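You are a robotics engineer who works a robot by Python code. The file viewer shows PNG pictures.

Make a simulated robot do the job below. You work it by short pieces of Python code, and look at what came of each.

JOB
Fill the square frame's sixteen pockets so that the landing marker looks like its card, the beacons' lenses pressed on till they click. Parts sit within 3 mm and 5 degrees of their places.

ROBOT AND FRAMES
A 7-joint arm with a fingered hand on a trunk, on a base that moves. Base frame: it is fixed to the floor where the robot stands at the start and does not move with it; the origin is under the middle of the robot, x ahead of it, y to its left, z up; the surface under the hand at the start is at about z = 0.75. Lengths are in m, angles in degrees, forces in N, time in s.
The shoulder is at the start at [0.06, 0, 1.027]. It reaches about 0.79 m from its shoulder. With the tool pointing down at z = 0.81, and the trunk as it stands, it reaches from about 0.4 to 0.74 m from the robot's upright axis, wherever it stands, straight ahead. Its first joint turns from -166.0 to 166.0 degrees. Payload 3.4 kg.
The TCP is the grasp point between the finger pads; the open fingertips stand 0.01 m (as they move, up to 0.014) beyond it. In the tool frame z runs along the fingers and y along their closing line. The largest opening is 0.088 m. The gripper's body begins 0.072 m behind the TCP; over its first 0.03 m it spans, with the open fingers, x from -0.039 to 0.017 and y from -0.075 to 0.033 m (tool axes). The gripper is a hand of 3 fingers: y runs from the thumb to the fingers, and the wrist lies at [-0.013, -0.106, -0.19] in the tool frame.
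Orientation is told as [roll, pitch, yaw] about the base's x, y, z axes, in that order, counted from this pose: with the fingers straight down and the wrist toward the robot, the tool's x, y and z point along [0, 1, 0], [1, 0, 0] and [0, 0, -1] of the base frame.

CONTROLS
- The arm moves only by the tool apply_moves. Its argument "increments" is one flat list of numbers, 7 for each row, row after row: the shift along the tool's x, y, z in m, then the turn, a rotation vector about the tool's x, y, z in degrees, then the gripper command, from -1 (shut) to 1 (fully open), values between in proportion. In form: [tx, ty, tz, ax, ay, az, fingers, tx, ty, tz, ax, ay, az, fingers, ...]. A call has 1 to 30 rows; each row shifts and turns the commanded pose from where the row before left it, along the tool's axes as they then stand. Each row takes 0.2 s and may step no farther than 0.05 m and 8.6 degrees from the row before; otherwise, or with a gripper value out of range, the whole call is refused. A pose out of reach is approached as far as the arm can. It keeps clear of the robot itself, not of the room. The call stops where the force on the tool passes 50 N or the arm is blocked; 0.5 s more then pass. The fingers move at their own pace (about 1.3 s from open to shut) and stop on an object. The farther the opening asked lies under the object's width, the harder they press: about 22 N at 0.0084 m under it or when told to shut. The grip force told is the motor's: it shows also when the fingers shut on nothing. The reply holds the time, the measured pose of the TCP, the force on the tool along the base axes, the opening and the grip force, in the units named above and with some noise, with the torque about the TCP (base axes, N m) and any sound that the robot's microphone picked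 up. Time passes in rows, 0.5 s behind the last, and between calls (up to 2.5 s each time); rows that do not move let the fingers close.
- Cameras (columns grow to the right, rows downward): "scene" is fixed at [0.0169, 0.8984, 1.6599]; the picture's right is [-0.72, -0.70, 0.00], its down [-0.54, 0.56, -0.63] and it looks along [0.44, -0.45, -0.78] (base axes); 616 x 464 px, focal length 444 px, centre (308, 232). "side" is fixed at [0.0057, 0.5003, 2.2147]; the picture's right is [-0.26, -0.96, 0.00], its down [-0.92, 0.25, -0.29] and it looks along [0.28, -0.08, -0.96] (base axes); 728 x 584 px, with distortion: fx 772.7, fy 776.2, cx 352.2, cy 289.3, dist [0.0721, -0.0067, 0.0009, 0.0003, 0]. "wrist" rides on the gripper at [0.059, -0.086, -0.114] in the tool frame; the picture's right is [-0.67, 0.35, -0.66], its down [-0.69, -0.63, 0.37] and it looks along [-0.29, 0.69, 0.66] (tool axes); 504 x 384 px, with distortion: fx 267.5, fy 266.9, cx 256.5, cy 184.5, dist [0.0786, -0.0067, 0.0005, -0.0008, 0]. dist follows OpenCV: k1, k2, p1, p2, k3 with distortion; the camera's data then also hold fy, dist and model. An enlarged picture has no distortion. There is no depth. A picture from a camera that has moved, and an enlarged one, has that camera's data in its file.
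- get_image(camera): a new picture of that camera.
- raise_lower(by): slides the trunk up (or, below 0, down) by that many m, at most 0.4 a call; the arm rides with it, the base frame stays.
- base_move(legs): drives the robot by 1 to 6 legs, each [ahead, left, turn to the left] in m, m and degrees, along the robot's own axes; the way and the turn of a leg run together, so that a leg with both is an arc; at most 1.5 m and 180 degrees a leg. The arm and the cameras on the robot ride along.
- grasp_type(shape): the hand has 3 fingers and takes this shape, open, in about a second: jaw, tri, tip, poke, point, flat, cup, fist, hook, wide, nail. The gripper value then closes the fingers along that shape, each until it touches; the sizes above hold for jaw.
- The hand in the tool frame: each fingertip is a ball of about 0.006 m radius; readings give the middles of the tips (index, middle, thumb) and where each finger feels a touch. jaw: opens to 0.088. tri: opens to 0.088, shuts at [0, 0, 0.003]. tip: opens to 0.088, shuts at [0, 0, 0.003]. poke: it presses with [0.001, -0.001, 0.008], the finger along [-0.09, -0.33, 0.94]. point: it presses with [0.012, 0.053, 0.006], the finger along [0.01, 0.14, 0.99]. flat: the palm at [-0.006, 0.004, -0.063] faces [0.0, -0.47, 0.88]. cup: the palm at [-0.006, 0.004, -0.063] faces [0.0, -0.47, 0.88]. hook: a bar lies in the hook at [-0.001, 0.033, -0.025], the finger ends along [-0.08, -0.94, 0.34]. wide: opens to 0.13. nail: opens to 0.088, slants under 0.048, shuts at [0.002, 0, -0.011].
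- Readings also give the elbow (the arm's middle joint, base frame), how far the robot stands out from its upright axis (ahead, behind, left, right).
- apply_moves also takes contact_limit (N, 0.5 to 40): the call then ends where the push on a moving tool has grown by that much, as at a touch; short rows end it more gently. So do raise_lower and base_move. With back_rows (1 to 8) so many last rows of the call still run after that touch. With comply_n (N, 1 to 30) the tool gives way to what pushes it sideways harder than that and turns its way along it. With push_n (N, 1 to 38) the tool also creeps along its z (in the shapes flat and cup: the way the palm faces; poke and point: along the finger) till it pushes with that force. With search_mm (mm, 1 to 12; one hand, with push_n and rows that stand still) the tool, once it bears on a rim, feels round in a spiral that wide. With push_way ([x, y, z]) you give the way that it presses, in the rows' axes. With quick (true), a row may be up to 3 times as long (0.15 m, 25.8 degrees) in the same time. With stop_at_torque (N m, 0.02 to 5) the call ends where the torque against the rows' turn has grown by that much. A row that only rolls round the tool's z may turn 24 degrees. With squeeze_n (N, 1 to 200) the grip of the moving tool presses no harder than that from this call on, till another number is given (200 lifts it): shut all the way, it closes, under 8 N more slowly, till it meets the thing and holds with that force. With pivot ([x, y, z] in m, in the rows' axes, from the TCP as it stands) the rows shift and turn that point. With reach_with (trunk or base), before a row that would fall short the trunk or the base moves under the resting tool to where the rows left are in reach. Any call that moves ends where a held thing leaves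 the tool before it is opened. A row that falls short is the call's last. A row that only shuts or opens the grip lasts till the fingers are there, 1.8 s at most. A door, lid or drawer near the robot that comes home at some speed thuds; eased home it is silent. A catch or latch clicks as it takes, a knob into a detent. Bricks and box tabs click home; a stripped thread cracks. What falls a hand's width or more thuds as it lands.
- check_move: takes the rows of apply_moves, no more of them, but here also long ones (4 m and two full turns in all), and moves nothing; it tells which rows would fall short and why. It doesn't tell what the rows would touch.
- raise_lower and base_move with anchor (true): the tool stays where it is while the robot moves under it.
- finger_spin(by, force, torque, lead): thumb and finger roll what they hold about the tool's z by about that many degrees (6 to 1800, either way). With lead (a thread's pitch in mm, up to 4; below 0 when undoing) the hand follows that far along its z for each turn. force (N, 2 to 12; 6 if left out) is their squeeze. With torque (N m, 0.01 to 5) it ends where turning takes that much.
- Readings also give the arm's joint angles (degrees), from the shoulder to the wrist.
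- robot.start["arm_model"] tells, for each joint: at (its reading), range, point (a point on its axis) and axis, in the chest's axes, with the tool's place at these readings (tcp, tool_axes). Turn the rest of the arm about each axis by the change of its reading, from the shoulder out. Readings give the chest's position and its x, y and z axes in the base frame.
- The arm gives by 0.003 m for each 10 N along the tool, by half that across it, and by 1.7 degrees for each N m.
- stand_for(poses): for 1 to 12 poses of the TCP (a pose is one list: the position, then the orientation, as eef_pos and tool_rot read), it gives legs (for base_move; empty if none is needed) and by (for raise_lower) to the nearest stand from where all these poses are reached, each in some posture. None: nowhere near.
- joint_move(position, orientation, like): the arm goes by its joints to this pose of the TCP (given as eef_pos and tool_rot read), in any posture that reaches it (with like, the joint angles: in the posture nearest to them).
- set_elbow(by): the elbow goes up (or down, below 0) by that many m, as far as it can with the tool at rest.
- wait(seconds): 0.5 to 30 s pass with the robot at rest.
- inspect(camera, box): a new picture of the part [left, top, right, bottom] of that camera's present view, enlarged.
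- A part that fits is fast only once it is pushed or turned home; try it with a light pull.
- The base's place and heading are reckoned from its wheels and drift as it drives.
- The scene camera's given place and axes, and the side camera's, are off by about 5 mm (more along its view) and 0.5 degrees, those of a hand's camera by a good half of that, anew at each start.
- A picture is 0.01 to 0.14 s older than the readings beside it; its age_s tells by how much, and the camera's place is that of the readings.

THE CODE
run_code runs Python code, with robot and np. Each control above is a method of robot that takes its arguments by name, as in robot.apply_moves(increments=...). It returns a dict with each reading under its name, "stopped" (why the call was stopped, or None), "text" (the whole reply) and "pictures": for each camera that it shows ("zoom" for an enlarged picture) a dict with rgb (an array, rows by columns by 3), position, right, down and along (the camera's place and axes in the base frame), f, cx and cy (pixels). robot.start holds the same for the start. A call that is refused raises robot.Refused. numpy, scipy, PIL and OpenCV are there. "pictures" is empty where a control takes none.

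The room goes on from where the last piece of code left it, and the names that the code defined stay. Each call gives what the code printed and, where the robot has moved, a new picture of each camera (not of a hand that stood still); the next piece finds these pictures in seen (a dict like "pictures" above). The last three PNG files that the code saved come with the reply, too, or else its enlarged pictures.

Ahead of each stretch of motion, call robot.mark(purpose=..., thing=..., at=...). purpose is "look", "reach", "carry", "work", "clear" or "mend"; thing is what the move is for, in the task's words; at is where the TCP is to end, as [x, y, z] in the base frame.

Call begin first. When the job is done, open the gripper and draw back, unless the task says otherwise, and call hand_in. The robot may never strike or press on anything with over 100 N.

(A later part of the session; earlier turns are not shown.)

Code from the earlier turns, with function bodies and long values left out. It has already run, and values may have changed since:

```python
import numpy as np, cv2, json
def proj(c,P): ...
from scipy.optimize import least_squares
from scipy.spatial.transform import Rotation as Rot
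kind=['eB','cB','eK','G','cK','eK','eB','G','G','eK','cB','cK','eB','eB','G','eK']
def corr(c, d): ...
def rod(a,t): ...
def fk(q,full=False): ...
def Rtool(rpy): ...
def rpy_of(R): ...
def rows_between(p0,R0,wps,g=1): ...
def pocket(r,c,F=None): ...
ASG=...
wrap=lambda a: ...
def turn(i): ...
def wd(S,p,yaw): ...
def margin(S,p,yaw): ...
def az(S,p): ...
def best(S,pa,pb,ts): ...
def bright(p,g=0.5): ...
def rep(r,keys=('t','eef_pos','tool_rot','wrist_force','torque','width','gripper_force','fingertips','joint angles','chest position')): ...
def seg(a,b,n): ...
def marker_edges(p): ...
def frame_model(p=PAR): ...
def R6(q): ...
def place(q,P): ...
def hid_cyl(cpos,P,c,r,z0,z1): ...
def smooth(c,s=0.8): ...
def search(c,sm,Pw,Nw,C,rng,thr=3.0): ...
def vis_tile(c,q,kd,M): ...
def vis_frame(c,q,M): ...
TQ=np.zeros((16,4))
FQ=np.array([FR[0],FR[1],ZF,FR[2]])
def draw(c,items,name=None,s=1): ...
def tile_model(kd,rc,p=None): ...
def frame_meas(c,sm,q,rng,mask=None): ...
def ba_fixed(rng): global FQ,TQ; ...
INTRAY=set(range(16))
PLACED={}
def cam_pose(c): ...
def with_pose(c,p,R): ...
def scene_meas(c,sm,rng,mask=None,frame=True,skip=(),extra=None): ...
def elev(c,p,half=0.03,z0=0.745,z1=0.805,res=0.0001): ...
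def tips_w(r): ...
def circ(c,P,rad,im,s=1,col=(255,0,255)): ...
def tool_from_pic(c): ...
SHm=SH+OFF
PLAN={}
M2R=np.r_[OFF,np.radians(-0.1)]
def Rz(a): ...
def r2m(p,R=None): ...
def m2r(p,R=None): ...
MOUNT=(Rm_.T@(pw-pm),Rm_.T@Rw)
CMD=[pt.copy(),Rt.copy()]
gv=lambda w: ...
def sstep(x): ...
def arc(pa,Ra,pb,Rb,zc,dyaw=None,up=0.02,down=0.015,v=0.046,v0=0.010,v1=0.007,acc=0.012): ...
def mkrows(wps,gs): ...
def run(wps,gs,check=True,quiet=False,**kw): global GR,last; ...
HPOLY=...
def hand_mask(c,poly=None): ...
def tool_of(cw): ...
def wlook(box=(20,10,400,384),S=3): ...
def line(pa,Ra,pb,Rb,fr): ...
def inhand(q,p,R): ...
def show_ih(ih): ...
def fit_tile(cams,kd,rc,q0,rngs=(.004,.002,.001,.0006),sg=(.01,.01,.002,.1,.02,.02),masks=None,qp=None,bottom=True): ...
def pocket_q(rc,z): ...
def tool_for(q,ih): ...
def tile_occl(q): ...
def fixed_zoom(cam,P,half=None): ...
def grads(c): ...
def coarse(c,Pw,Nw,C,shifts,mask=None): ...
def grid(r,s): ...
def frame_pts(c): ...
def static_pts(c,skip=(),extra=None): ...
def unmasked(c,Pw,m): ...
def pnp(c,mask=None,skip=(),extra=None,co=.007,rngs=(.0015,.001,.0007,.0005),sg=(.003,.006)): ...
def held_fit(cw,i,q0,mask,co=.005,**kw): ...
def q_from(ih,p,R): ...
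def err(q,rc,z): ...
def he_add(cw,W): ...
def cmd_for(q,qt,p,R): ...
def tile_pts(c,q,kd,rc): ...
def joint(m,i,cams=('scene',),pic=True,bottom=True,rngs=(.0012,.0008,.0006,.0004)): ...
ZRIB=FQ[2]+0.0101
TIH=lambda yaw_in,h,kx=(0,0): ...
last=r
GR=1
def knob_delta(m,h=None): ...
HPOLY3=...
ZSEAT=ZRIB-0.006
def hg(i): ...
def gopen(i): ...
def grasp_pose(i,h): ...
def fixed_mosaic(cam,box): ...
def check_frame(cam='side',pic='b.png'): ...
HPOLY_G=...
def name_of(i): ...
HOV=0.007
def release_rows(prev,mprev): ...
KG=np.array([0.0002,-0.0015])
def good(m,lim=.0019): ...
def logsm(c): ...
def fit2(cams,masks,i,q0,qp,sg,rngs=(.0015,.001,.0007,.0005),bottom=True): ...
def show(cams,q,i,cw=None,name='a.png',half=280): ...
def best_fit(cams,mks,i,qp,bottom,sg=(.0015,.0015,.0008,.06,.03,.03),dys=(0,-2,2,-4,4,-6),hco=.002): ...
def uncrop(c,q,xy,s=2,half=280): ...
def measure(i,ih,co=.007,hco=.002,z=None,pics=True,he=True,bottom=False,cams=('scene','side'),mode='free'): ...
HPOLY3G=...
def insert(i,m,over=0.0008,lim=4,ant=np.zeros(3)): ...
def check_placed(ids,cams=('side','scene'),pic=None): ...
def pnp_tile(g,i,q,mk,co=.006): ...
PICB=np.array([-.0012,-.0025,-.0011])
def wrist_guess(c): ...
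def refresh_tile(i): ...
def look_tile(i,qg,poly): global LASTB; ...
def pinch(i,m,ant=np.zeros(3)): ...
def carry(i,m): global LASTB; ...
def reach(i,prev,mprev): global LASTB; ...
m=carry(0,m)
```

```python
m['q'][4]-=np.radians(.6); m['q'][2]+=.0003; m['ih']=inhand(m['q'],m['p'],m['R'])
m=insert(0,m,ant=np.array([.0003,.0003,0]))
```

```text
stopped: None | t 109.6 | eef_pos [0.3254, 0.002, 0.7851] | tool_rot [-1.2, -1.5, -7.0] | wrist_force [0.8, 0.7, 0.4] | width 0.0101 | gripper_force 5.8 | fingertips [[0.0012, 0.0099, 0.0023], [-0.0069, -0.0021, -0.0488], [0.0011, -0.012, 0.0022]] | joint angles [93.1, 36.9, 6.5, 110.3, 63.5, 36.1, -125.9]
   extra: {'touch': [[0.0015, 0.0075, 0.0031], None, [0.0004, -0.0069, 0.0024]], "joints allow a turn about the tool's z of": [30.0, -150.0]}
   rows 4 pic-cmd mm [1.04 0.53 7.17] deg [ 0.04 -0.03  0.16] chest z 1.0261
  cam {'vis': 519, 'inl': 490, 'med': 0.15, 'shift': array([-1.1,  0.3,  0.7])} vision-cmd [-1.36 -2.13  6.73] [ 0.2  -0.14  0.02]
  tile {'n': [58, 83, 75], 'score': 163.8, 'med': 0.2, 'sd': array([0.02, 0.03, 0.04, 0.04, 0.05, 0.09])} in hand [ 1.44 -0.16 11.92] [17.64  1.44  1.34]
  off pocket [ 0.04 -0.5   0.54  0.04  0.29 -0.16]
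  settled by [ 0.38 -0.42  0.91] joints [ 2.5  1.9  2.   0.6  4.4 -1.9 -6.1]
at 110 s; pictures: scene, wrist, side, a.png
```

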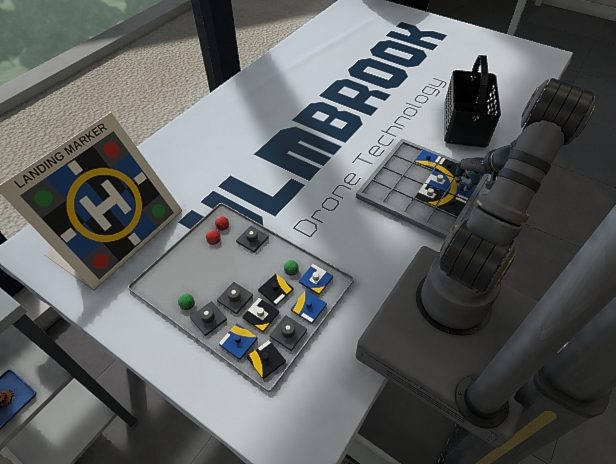

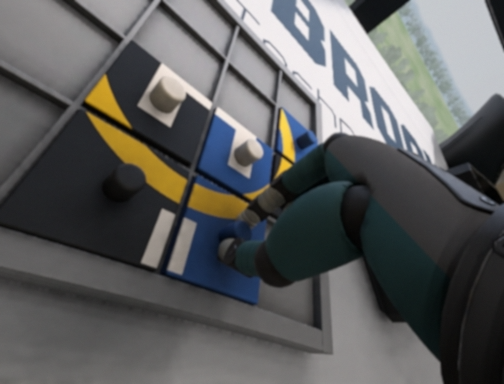

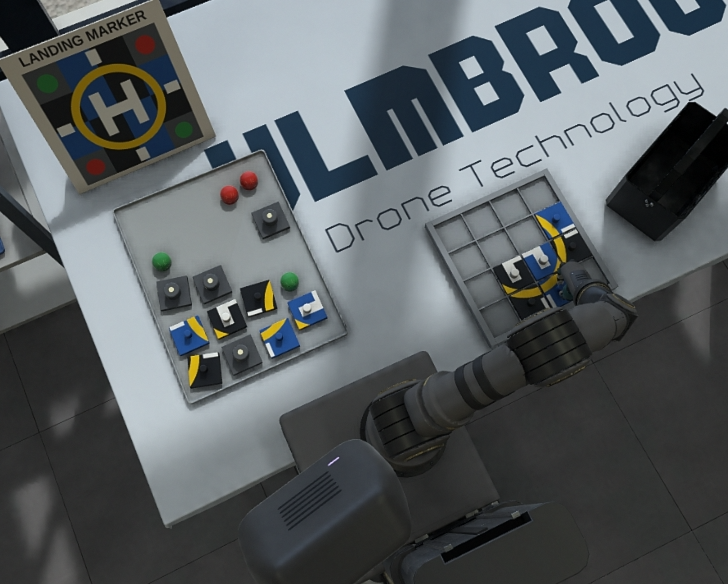

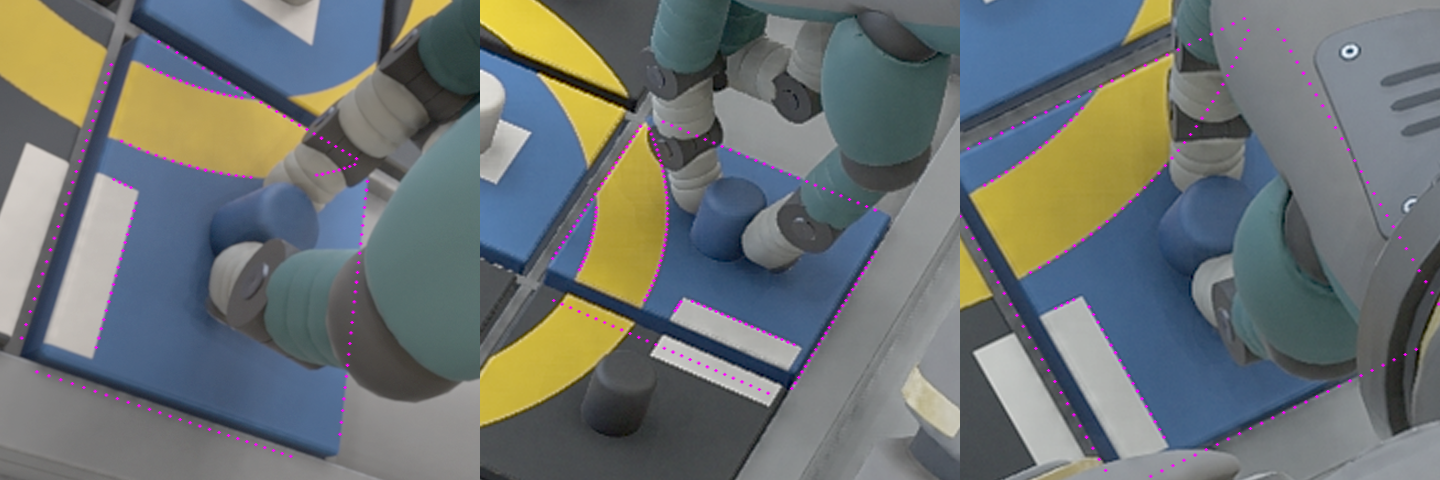

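```python
def seated(i,m):
    e=err(m['q'],ASG[i],ZSEAT); return e[2]<2.6 and np.abs(e[:2]).max()<1.3 and abs(e[3])<1.5 and e[2]+30*np.radians(np.abs(e[4:]).sum())<4.5
def fetch(i,prev,m):
    assert seated(prev,m)
    m=reach(i,prev,m); globals()['m']=m
    assert np.abs(m['ih'][0][:2]).max()<0.005 and m['inf']['inl']>35
    rel=PLAN[i][0]-az(SHm,TQ[i])
    m=pinch(i,m,ant=np.array([0,-.0008 if rel<-20 else -.0002,0])); globals()['m']=m
    assert good(m,.0019 if kind[i]!='G' else .003)
    m=carry(i,m); globals()['m']=m
    return m
m=fetch(9,0,m)
```

```text
next tile 9 moved [ 0.05 -0.04] -0.03 [124, 114] 238
stopped: None | t 115.6 | eef_pos [0.462, 0.5707, 0.7798] | tool_rot [-0.1, -0.1, 54.2] | wrist_force [-0.3, -0.6, 0.8] | width 0.0299 | gripper_force 0.1 | fingertips [[-0.0004, 0.0218, 0.0044], [-0.008, -0.0027, -0.0398], [0.001, -0.0223, 0.0019]] | joint angles [48.5, 49.8, 60.0, 131.2, 57.5, -14.4, -113.6]
   extra: {"joints allow a turn about the tool's z of": [340.0, -190.0]}
   rows 22 pic-cmd mm [ 0.55 -0.06  8.53] deg [ 0.03 -0.23  0.02] chest z 1.0262
  cam {'n': 538, 'inl': 527, 'med': 0.24, 'shift': array([ 2.1, -0.1,  1.2])} vision-cmd [ 1.16 -3.24  8.39] [ 0.18 -0.02  0.02]
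  tile [65] 65 moved [ 0.05 -0.04 -0.05] -0.08 in hand [ 1.52 -0.82 17.21] [38.08  0.28 -0.17]
  placed 0 (3, 2) [ 0.19 -0.82 -1.26  0.   -0.38  0.27] [124, 1] 125
  frame moved mm/deg [-0.02 -0.02] -0.0 514
stopped: None | t 117.6 | eef_pos [0.4616, 0.5741, 0.7747] | tool_rot [-0.1, -0.1, 54.2] | wrist_force [-0.7, 0.0, 0.6] | width 0.0101 | gripper_force 6.5 | fingertips [[0.0001, 0.0076, 0.0035], [-0.0083, -0.0028, -0.0404], [0.0, -0.0145, 0.0016]] | joint angles [48.2, 51.9, 60.0, 131.0, 55.6, -16.0, -112.8]
   extra: {'touch': [[0.0001, 0.0057, 0.0034], None, [0.0003, -0.0103, 0.0012]], "joints allow a turn about the tool's z of": [360.0, -190.0]}
   rows 3 pic-cmd mm [-0.03  2.42  9.43] deg [ 0.1  -0.14  0.15] chest z 1.0261
  pinched {'n': [114], 'score': 90.2, 'med': 0.15, 'sd': array([0.04, 0.01, 0.07, 0.04, 0.08, 0.16])} in hand [-1.33 -2.55 12.09] [38.79  0.46  1.12]
stopped: None | t 122.1 | eef_pos [0.5169, 0.0419, 0.7956] | tool_rot [-1.0, -0.2, -25.3] | wrist_force [-0.4, -0.4, -0.4] | width 0.009 | gripper_force 6.4 | fingertips [[0.0001, 0.0076, 0.0035], [-0.0064, -0.0019, -0.0492], [-0.0003, -0.0134, 0.0024]] | joint angles [59.9, 39.6, 4.5, 101.7, 69.7, 10.1, -88.9]
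   extra: {'touch': [[-0.0001, 0.005, 0.0032], None, [-0.0002, -0.0092, 0.0017]], "joints allow a turn about the tool's z of": [140.0, -90.0]}
   rows 20 pic-cmd mm [0.93 0.6  6.36] deg [ 0.18  0.1  -0.1 ] chest z 1.0282
  cam {'vis': 147, 'inl': 141, 'med': 0.2, 'shift': array([-0.7,  0. ,  0.5])} vision-cmd [-0.4  -2.03  6.29] [ 0.3  -0.32 -0.27]
  tile {'n': [86, 101, 64], 'score': 190.7, 'med': 0.18, 'sd': array([0.02, 0.03, 0.06, 0.04, 0.07, 0.07])} in hand [-1.61 -1.6  11.69] [37.65  1.59  0.66]
  off pocket [1.24 1.43 4.89 1.58 0.37 0.95]
at 122 s; pictures: scene, wrist, side, b.png, a.png
```

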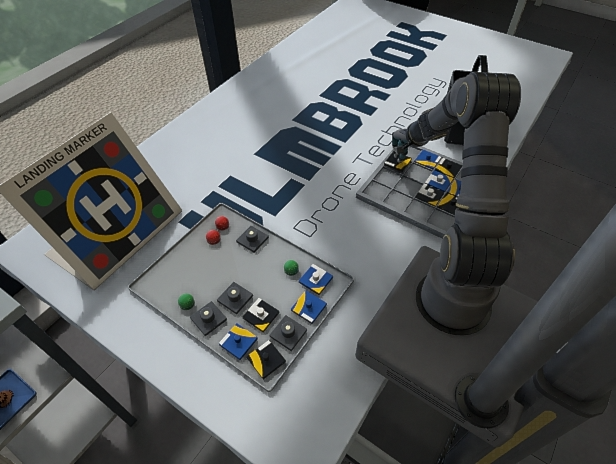

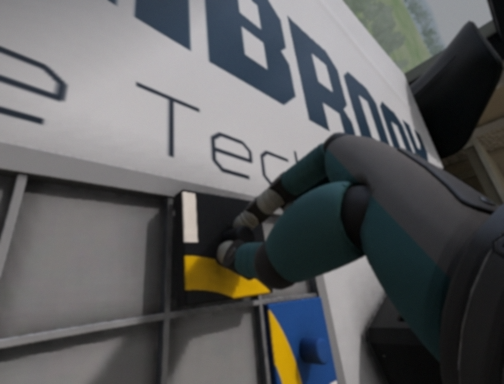

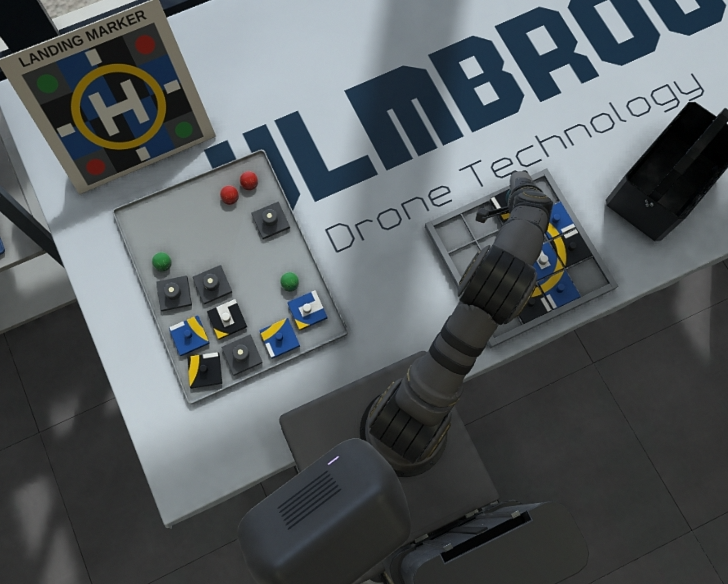

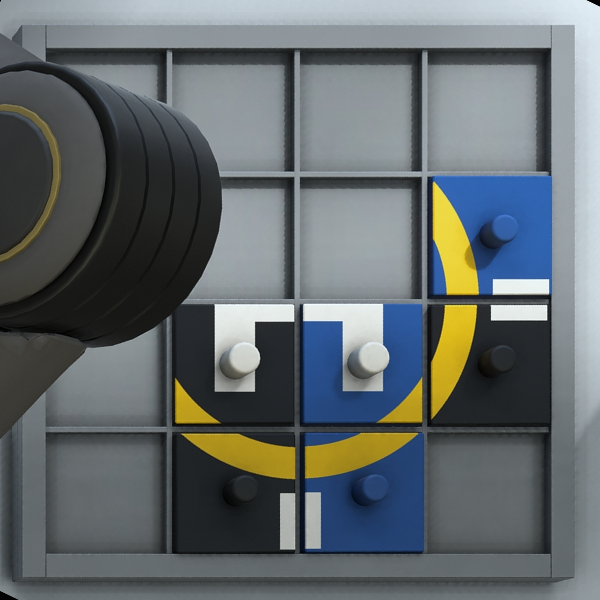

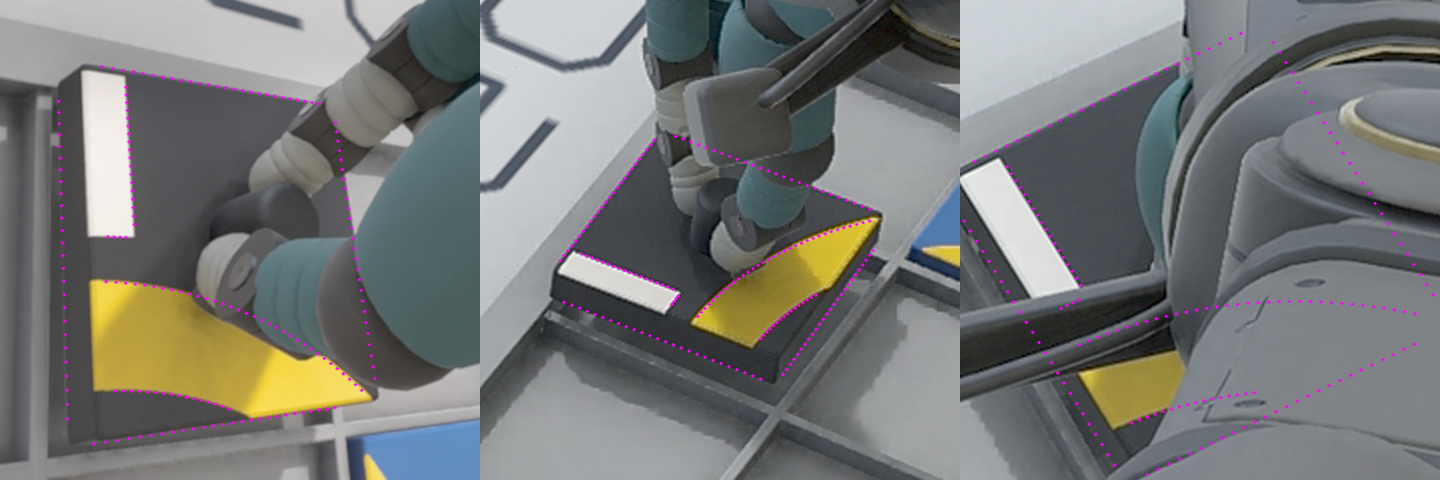

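```python
def check_placed(ids,cams=('side','scene'),pic=None):
    for i in ids:
        q0=pocket_q(ASG[i],ZSEAT+.0001); zs=[fixed_zoom(cn,q0[:3]) for cn in cams]
        q,inf=fit_tile(zs,kind[i],ASG[i],q0,rngs=(.0015,.001,.0006),sg=(.003,.003,.0007,.05,.01,.01),bottom=False,masks=None)
        print('  placed',i,ASG[i],err(q,ASG[i],ZSEAT),inf['n'],inf['inl'])
        if q[2]-ZSEAT<.0008:
            q,inf=fit_tile(zs,kind[i],ASG[i],np.r_[q0[:2],ZSEAT+.00015,q0[3],0,0],rngs=(.0012,.0008,.0006),sg=(.001,.001,1e-6,.02,1e-5,1e-5),bottom=False,masks=None)
        PLACED[i]=q
check_placed([0],cams=('side',)); print(err(PLACED[0],ASG[0],ZSEAT))
m=insert(9,m,ant=np.array([.0001,.0002,0]))
```

```text
placed 0 (3, 2) [ 0.71 -1.59 -3.5  -0.01 -0.58  0.21] [123] 123
[-0.15 -0.35  0.15  0.05 -0.    0.  ]
stopped: None | t 123.6 | eef_pos [0.5157, 0.0391, 0.7848] | tool_rot [-1.3, -1.3, -26.9] | wrist_force [0.0, 0.3, 1.2] | width 0.009 | gripper_force 6.1 | fingertips [[0.0001, 0.0076, 0.0035], [-0.0064, -0.0019, -0.0492], [-0.0003, -0.0134, 0.0024]] | joint angles [69.8, 42.3, 16.3, 102.5, 80.5, 3.0, -104.4]
   extra: {'touch': [[-0.0001, 0.0049, 0.0032], None, [0.0008, -0.0091, 0.0033]], "joints allow a turn about the tool's z of": [140.0, -100.0]}
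   rows 4 pic-cmd mm [0.94 0.2  7.27] deg [-0.13  0.26 -0.02] chest z 1.0285
  cam {'vis': 146, 'inl': 138, 'med': 0.18, 'shift': array([-0.4,  0.9,  0. ])} vision-cmd [-0.14 -2.14  6.78] [-0.09 -0.1  -0.19]
  tile {'n': [60, 58, 47], 'score': 133.7, 'med': 0.17, 'sd': array([0.02, 0.04, 0.06, 0.05, 0.09, 0.08])} in hand [-1.45 -1.75 11.31] [37.54  1.86  1.8 ]
  off pocket [ 0.05 -0.17  0.08  0.01  0.76 -0.04]
  settled by [ 0.26 -0.11  0.49] joints [  9.9   2.7  11.8   0.8  10.8  -7.1 -15.5]
at 124 s; pictures: scene, wrist, side, a.png
```

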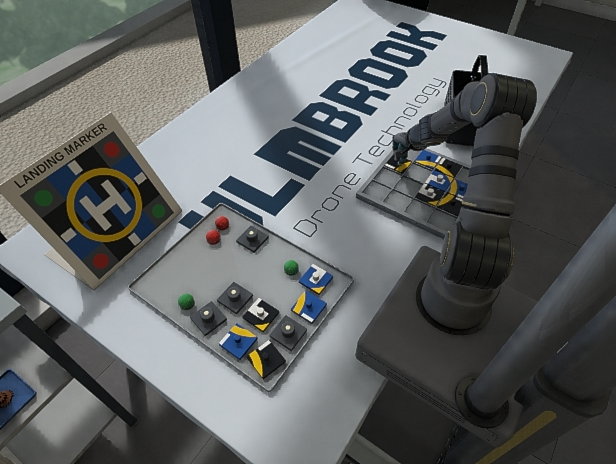

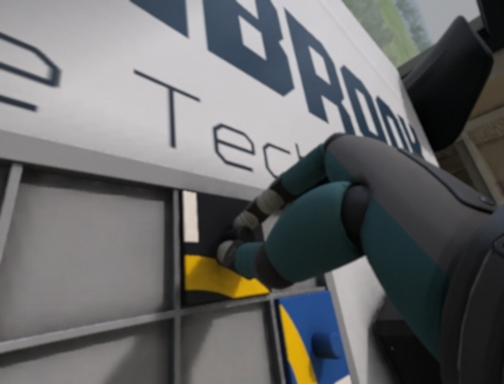

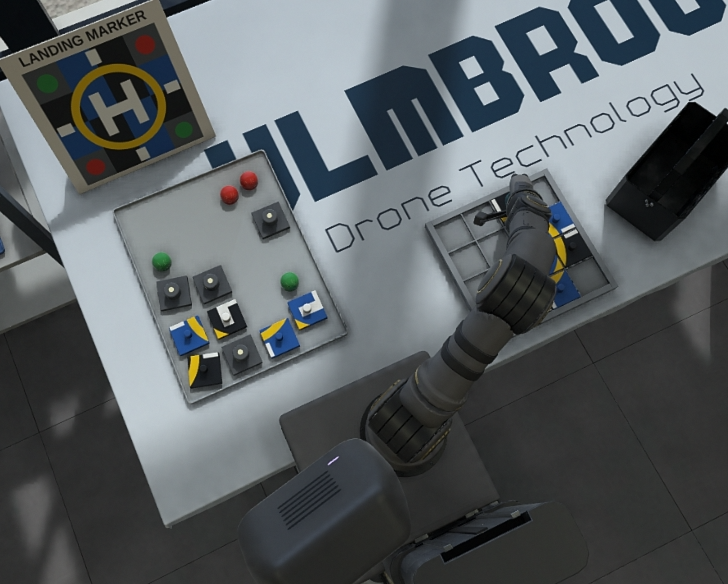

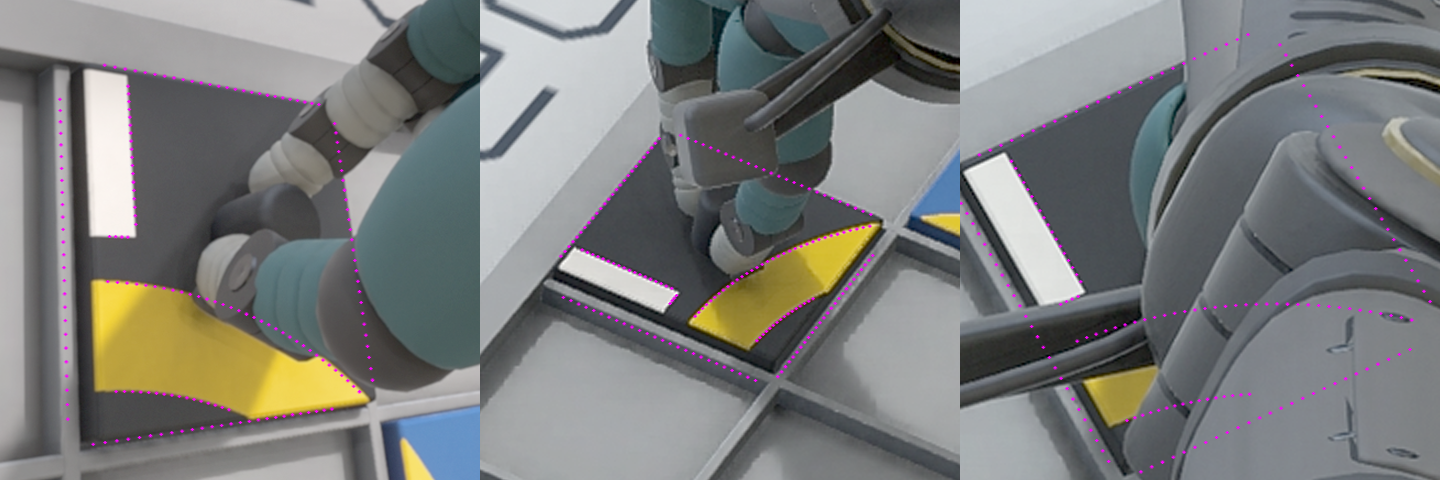

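```python
def precheck(i,yaw=None,turn=None):
    yaw=PLAN[i][0] if yaw is None else yaw; turn=PLAN[i][1] if turn is None else turn
    b=m2r(m['p'])-CMD[0]; R=Rtool([0,0,yaw]); pg=m2r(TQ[i,:3]+[0,0,hg(i)])-b
    w1=arc(*CMD,pg,R,0.83-b[2],dyaw=yaw-rpy_of(CMD[1])[2]); pb=m2r(pocket_q(ASG[i],ZSEAT+hg(i))[:3])-b
    w2=arc(pg,R,pb,Rtool([0,0,yaw+turn+3]),0.835-b[2],dyaw=turn)
    sub=lambda w,n:[w[j] for j in np.unique(np.linspace(0,len(w)-1,n).round().astype(int))]
    t=robot.check_move(increments=mkrows(sub(w1,13)+sub(w2,16),GR).ravel().tolist())['text'].split('\n')[0]
    return t
for i in (11,10,12,13,15,3,7,8,14): print(i,PLAN[i],precheck(i))
```

```text
11 (86, np.float64(-179.09800509257042)) every row is in reach
10 (90, np.float64(-88.65088617480666)) every row is in reach
12 (50, np.float64(-89.05674007130597)) every row is in reach
13 (106, np.float64(-89.04888128338695)) every row is in reach
15 (80, np.float64(-163.46116271450552)) every row is in reach
3 (12, np.float64(0.9947385492362745)) every row is in reach
7 (30, np.float64(-88.99628705975405)) every row is in reach
8 (44, np.float64(-76.76470085279944)) every row is in reach
14 (-18, np.float64(1.0502013735821956)) would fall short: row 11 (row 11: the arm would meet the robot's body; short by 0.021 m and 0.0 degrees; another posture of the arm reaches the last pose; with reach_with the robot looks for a place from which the rows are in reach)
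at 124 s; pictures: scene, wrist, side
```

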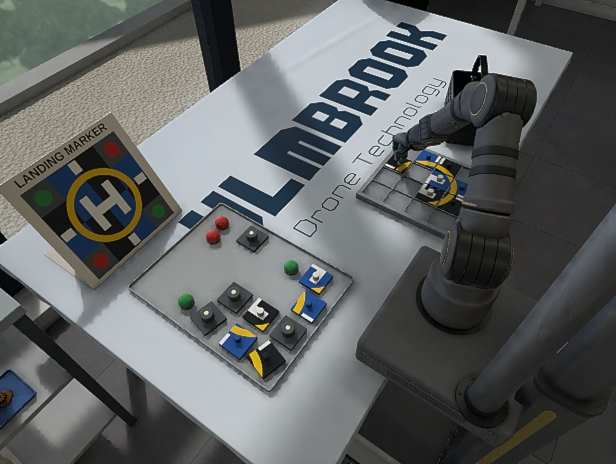

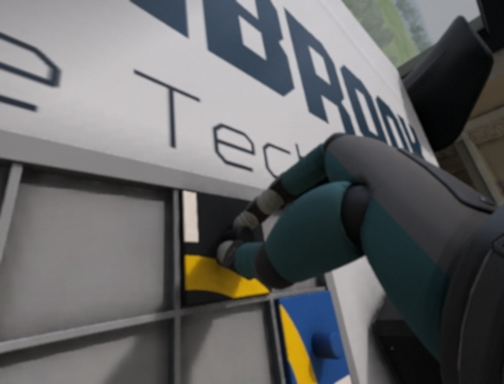

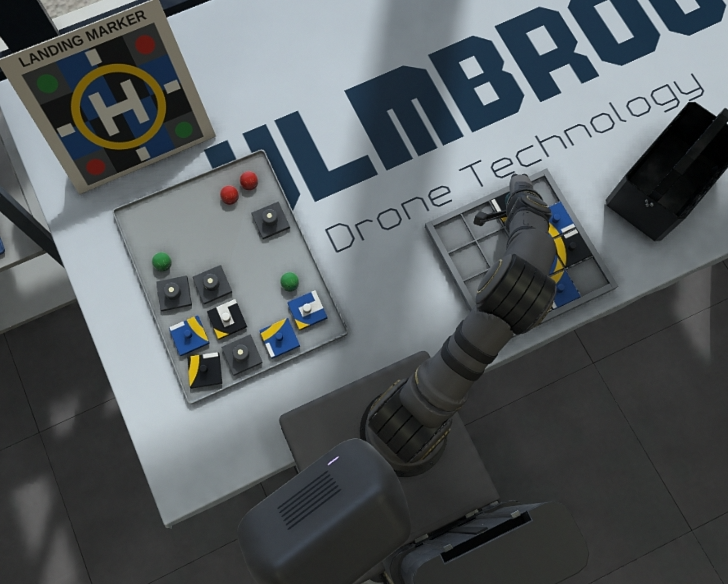

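```python
m=fetch(11,9,m)
```

```text
next tile 11 moved [ 0.01 -0.02] -0.03 [130, 127] 256
stopped: None | t 130.0 | eef_pos [0.4339, 0.6407, 0.779] | tool_rot [0.0, 0.1, 86.1] | wrist_force [-0.3, -0.4, -0.2] | width 0.0321 | gripper_force 0.0 | fingertips [[-0.0001, 0.0224, 0.0025], [-0.0063, -0.004, -0.0398], [0.0004, -0.0233, 0.0023]] | joint angles [15.2, 39.1, 34.8, 119.1, 48.5, 16.5, -111.7]
   extra: {"joints allow a turn about the tool's z of": [360.0, -170.0]}
   rows 22 pic-cmd mm [0.34 1.48 7.84] deg [-0.1  -0.1   0.06] chest z 1.0272
  cam {'n': 335, 'inl': 326, 'med': 0.24, 'shift': array([2.6, 0.2, 0.2])} vision-cmd [ 1.   -1.74  6.77] [-0.03  0.12 -0.03]
  tile [49] 48 moved [ 0.    0.06 -0.03] 0.07 in hand [-0.5  -1.48 15.52] [103.65   0.02  -0.16]
  placed 9 (0, 2) [-0.14  0.43  0.01  0.42  0.18 -1.3 ] [113, 101] 206
  frame moved mm/deg [-0.01 -0.01] -0.0 571
stopped: None | t 132.3 | eef_pos [0.4365, 0.6421, 0.7743] | tool_rot [0.0, 0.1, 86.1] | wrist_force [-0.1, -0.3, -0.1] | width 0.012 | gripper_force 5.5 | fingertips [[0.0024, 0.01, 0.0035], [-0.006, -0.0033, -0.0448], [-0.0001, -0.014, 0.0014]] | joint angles [15.4, 39.8, 34.9, 118.9, 48.5, 16.0, -112.1]
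   extra: {'touch': [[0.0012, 0.0057, 0.0031], None, [0.001, -0.0092, 0.0017]], "joints allow a turn about the tool's z of": [360.0, -170.0]}
   rows 3 pic-cmd mm [-0.66  0.61  7.09] deg [-0.08 -0.02  0.04] chest z 1.0272
  pinched {'n': [102], 'score': 89.0, 'med': 0.06, 'sd': array([0.02, 0.03, 0.05, 0.06, 0.09, 0.1 ])} in hand [-0.33 -0.95 12.58] [105.04   0.17  -0.61]
stopped: None | t 138.8 | eef_pos [0.4526, 0.0265, 0.7968] | tool_rot [0.5, -0.2, -91.4] | wrist_force [0.1, -0.3, 0.5] | width 0.01 | gripper_force 5.9 | fingertips [[0.001, 0.0094, 0.0041], [-0.0065, -0.0015, -0.0489], [0.002, -0.0141, 0.002]] | joint angles [-4.4, 66.4, -66.9, 107.2, 61.9, 25.9, 15.5]
   extra: {'touch': [[0.0018, 0.0065, 0.0033], None, [0.001, -0.009, 0.0028]], "joints allow a turn about the tool's z of": [110.0, -10.0]}
   rows 29 pic-cmd mm [ 0.09 -0.76  5.94] deg [0.02 0.25 0.16] chest z 1.0277
  cam {'vis': 340, 'inl': 303, 'med': 0.21, 'shift': array([-0.8,  0.9,  0.1])} vision-cmd [-0.42 -2.49  4.89] [-0.1  -0.08  0.02]
  tile {'n': [52, 99, 62], 'score': 150.8, 'med': 0.22, 'sd': array([0.02, 0.02, 0.03, 0.05, 0.08, 0.09])} in hand [ 0.27 -1.92 12.68] [102.96   0.91  -0.03]
  off pocket [ 1.23  0.97  4.61  0.95  0.59 -0.67]
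     other [1.06 0.85 4.45 0.42 0.25 0.2 ] 143.2
     other [1.42 1.08 3.83 1.41 0.52 1.24] 138.8
at 139 s; pictures: scene, wrist, side, b.png, a.png
```

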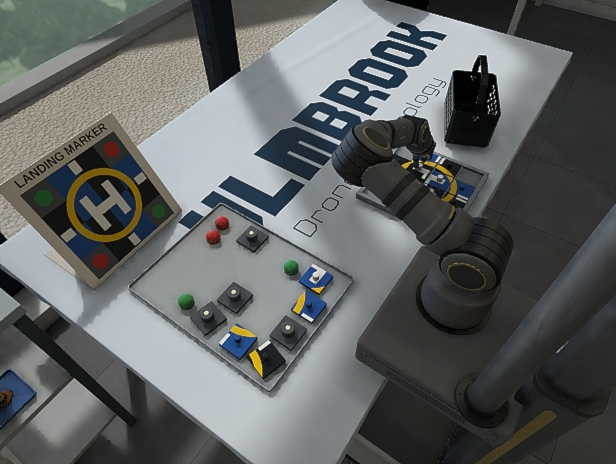

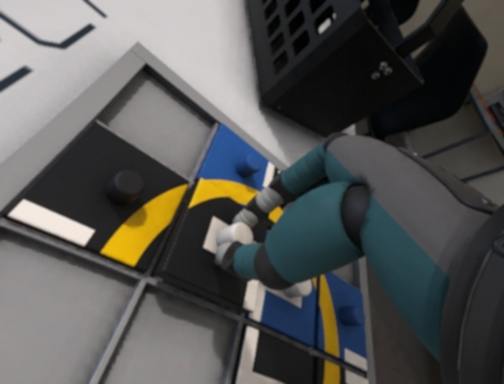

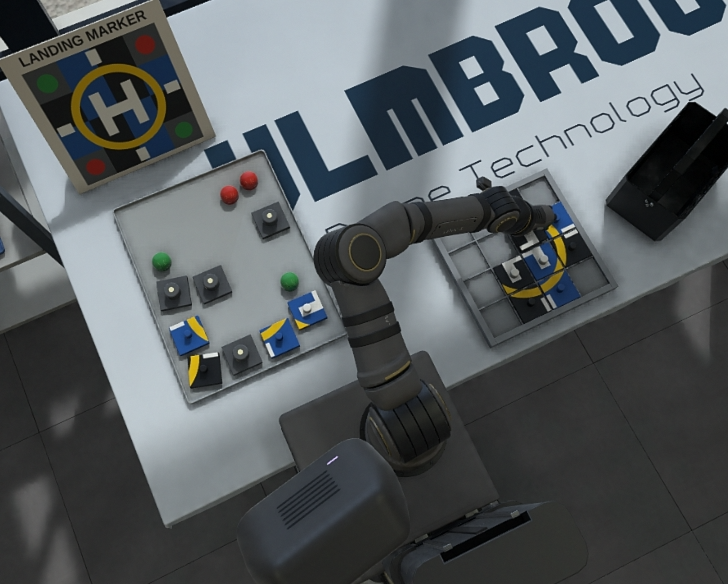

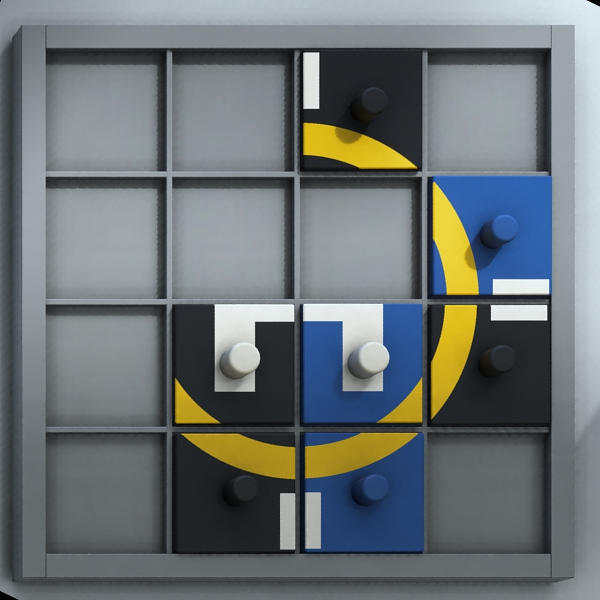

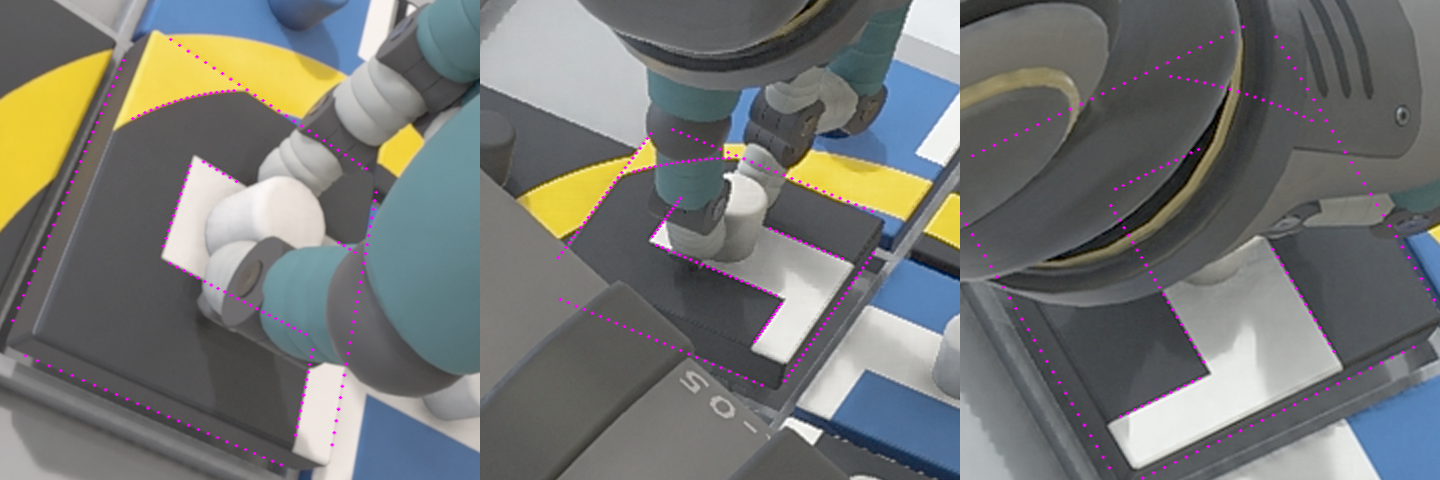

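```python
HOV=0.008
def refine(i,m):
    cw=m['cw']; zs=[fixed_zoom(cn,m['q'][:3]) for cn in ('scene','side')]; mks=[hand_mask(cw,HPOLY3 if kind[i]!='G' else HPOLY3G),None,None]
    q,inf=fit2([cw]+zs,mks,i,m['q'],m['q'],(.001,.001,.001,.03,.03,.03),rngs=(.001,.0007,.0005,.0005),bottom=False); print('  refined',err(q,ASG[i],ZRIB),inf)
    m['q']=(q+m['q'])/2; m['ih']=inhand(m['q'],m['p'],m['R'])
refine(11,m)
m=insert(11,m,ant=np.array([.0002,.0003,0]))
```

```text
refined [1.02 0.85 4.43 0.37 0.23 0.21] {'n': [53, 66, 38], 'score': 117.4, 'med': 0.21, 'sd': array([0.02, 0.03, 0.03, 0.06, 0.09, 0.09])}
stopped: None | t 140.3 | eef_pos [0.4504, 0.0264, 0.7857] | tool_rot [0.2, -0.6, -91.9] | wrist_force [0.6, 0.1, -0.7] | width 0.01 | gripper_force 6.6 | fingertips [[0.001, 0.0094, 0.0041], [-0.0065, -0.0015, -0.0489], [0.002, -0.0141, 0.002]] | joint angles [-4.0, 67.9, -65.8, 106.7, 62.3, 24.9, 16.5]
   extra: {'touch': [[0.0007, 0.0061, 0.0044], None, [0.0009, -0.0096, 0.0029]], "joints allow a turn about the tool's z of": [110.0, -10.0]}
   rows 4 pic-cmd mm [ 1.27 -0.06  7.03] deg [0.01 0.26 0.32] chest z 1.0277
  cam {'vis': 336, 'inl': 303, 'med': 0.2, 'shift': array([-0.3, -0.1,  0.3])} vision-cmd [-0.02 -2.6   5.77] [-0.09  0.04  0.2 ]
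  tile {'n': [58, 75, 41], 'score': 119.4, 'med': 0.24, 'sd': array([0.02, 0.03, 0.03, 0.06, 0.09, 0.09])} in hand [-0.11 -1.54 12.77] [101.24  -0.73  -2.3 ]
  off pocket [-0.13 -0.71  0.08 -1.25 -1.37  2.  ]
  settled by [ 0.4  -0.11  0.88] joints [ 0.4  1.5  1.1 -0.5  0.4 -1.   1. ]
at 140 s; pictures: scene, wrist, side, a.png
```

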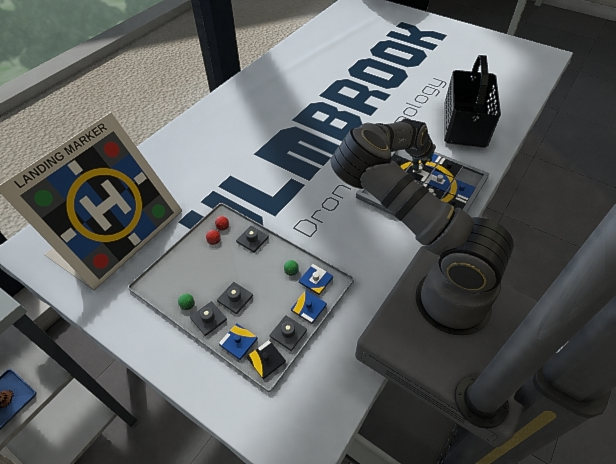

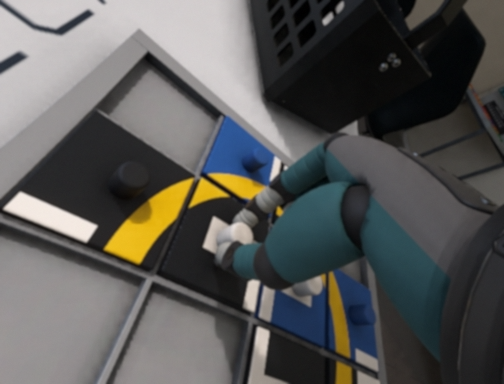

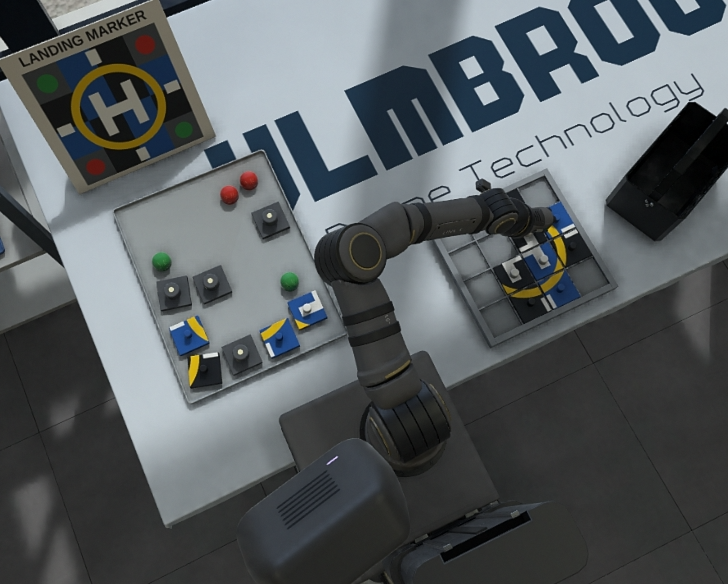

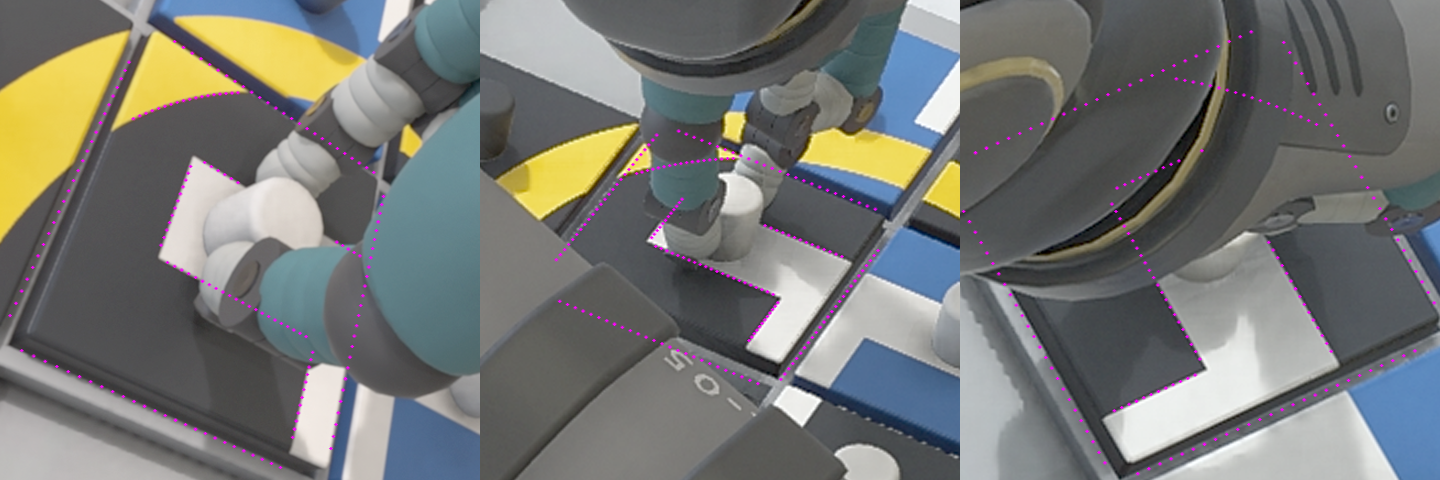

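```python
_tp2=tile_pts
def tile_pts(c,q,kd,rc):
    P,N,C,K=_tp2(c,q,kd,rc)
    if kd=='G':   # add the near top edges and the post's far rim
        cl=R6(q).T@(c['position']-np.array(q[:3])); k=K==6; P7=P[k].copy(); N7=N[k]
        d=(P7*N7).sum(1); P7+=N7*(-0.0297-d)[:,None]; P7[:,2]=-.0005; ok=((cl-P7)*N7).sum(1)<-0.12*cl[2]
        P=np.vstack([P,P7[ok]]);N=np.vstack([N,N7[ok]]);C=np.vstack([C,np.ones((ok.sum(),3))]);K=np.r_[K,np.full(ok.sum(),7)]
    return P,N,C,K
m['q'][3:]=[FQ[3],0,0]
m=reach(3,11,m)
```

```text
next tile 3 moved [0.02 0.02] 0.02 [94, 116] 199
stopped: None | t 145.7 | eef_pos [0.6147, 0.5124, 0.7814] | tool_rot [0.1, 0.3, 12.1] | wrist_force [-0.7, -0.5, -1.0] | width 0.0457 | gripper_force 0.1 | fingertips [[0.0001, 0.0292, 0.0044], [-0.0063, -0.0032, -0.0404], [0.0002, -0.0293, 0.0016]] | joint angles [-1.9, 39.1, 3.2, 106.3, 53.8, -3.5, -53.2]
   extra: {"joints allow a turn about the tool's z of": [10.0, -120.0]}
   rows 20 pic-cmd mm [1.59 2.4  7.09] deg [0.02 0.2  0.14] chest z 1.0268
  cam {'n': 65, 'inl': 65, 'med': 0.14, 'shift': array([ 1.4, -0.8,  2.7])} vision-cmd [ 0.61 -1.13  7.43] [ 0.6   0.66 -0.15]
  tile [43] 43 moved [ 0.03 -0.02 -0.02] 0.01 in hand [-1.46 -0.39 19.67] [-2.33 -0.54 -0.74]
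  placed 11 (1, 2) [ 1.87 -2.68 -6.79 -0.26 -0.12 -0.55] [126, 0] 124
  frame moved mm/deg [-0.01 -0.  ] -0.0 551
at 146 s; pictures: scene, wrist, side, a.png, b.png
```

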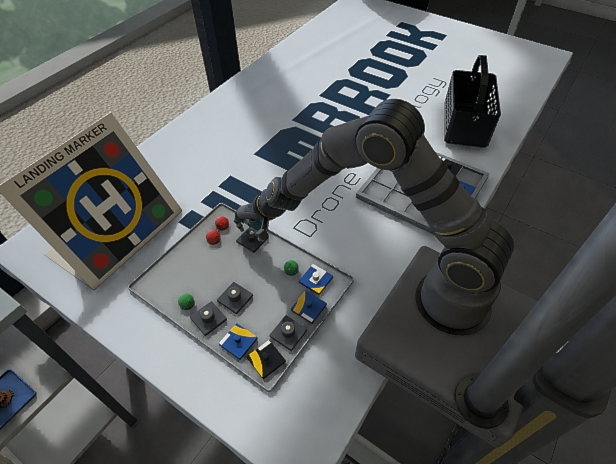

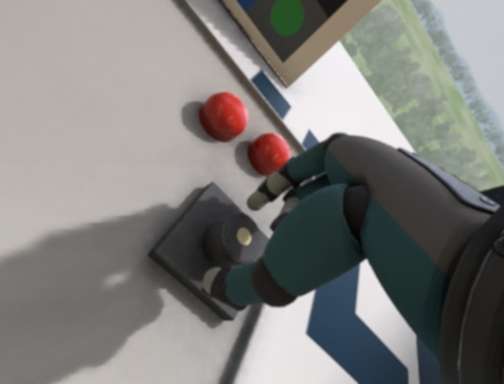

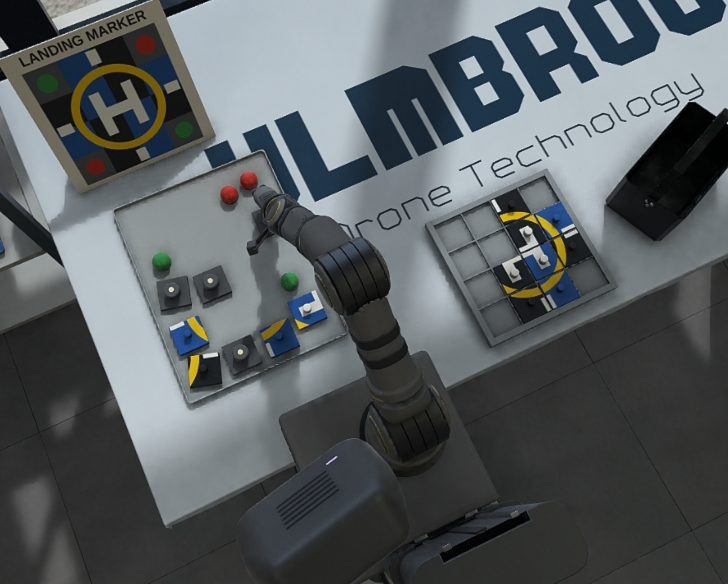

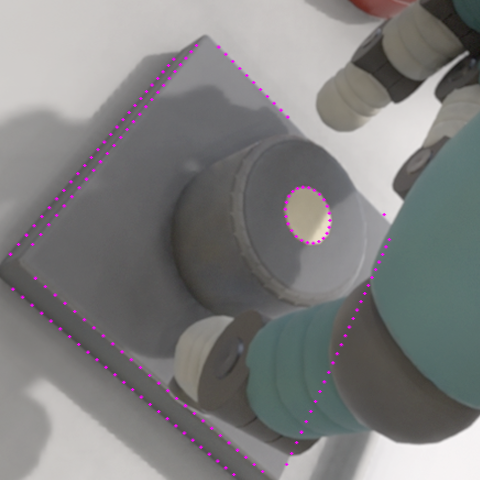

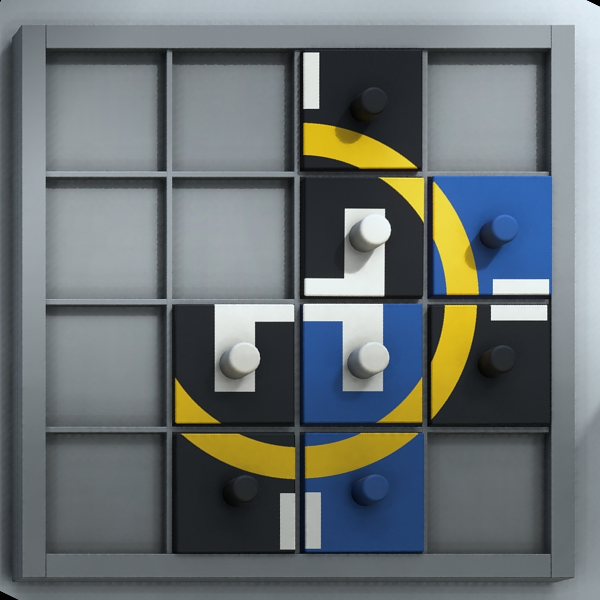

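```python
m=pinch(3,m,ant=np.array([0,-.0004,0]))
assert good(m,.003)
m=carry(3,m)
```

```text
stopped: None | t 148.0 | eef_pos [0.6152, 0.5118, 0.7769] | tool_rot [0.1, 0.3, 12.1] | wrist_force [-0.2, -0.6, -0.3] | width 0.024 | gripper_force 6.3 | fingertips [[-0.0004, 0.0166, 0.0039], [-0.0065, -0.0034, -0.045], [-0.0002, -0.0207, 0.0025]] | joint angles [-0.1, 39.9, 5.0, 106.1, 52.7, -4.4, -53.1]
   extra: {'touch': [[-0.0007, 0.0134, 0.0035], None, [0.0013, -0.0154, 0.0016]], "joints allow a turn about the tool's z of": [10.0, -120.0]}
   rows 3 pic-cmd mm [0.15 1.01 6.77] deg [-0.01  0.33  0.15] chest z 1.0268
  pinched {'n': [92], 'score': 75.8, 'med': 0.12, 'sd': array([0.04, 0.02, 0.07, 0.05, 0.1 , 0.08])} in hand [ 0.41 -1.08 14.17] [-3.85  0.17  0.21]
stopped: None | t 152.3 | eef_pos [0.3029, 0.1299, 0.8006] | tool_rot [0.0, -0.1, 15.2] | wrist_force [0.8, 0.0, -0.6] | width 0.0224 | gripper_force 6.3 | fingertips [[-0.0004, 0.0166, 0.0039], [-0.007, -0.0022, -0.0496], [-0.0011, -0.0194, 0.0029]] | joint angles [71.6, 23.1, -14.7, 131.5, 64.2, 49.0, -144.3]
   extra: {'touch': [[-0.0011, 0.0143, 0.0042], None, [-0.0002, -0.0158, 0.0028]], "joints allow a turn about the tool's z of": [30.0, -170.0]}
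   rows 19 pic-cmd mm [1.06 0.36 9.88] deg [ 0.22  0.08 -0.18] chest z 1.0262
  cam {'vis': 349, 'inl': 296, 'med': 0.19, 'shift': array([-0.9,  0.1,  0.4])} vision-cmd [-1.27 -2.1   8.27] [ 0.36 -0.01 -0.31]
  tile {'n': [64, 64, 2], 'score': 84.6, 'med': 0.17, 'sd': array([0.04, 0.02, 0.06, 0.05, 0.09, 0.06])} in hand [ 2.59 -2.52 11.37] [-4.12  2.4   0.8 ]
  off pocket [-1.85  1.65 11.23  0.44  0.36  2.3 ]
     other [-0.9   0.85 10.13 -0.7  -1.73  0.77] 79.1
at 152 s; pictures: scene, wrist, side, a.png
```

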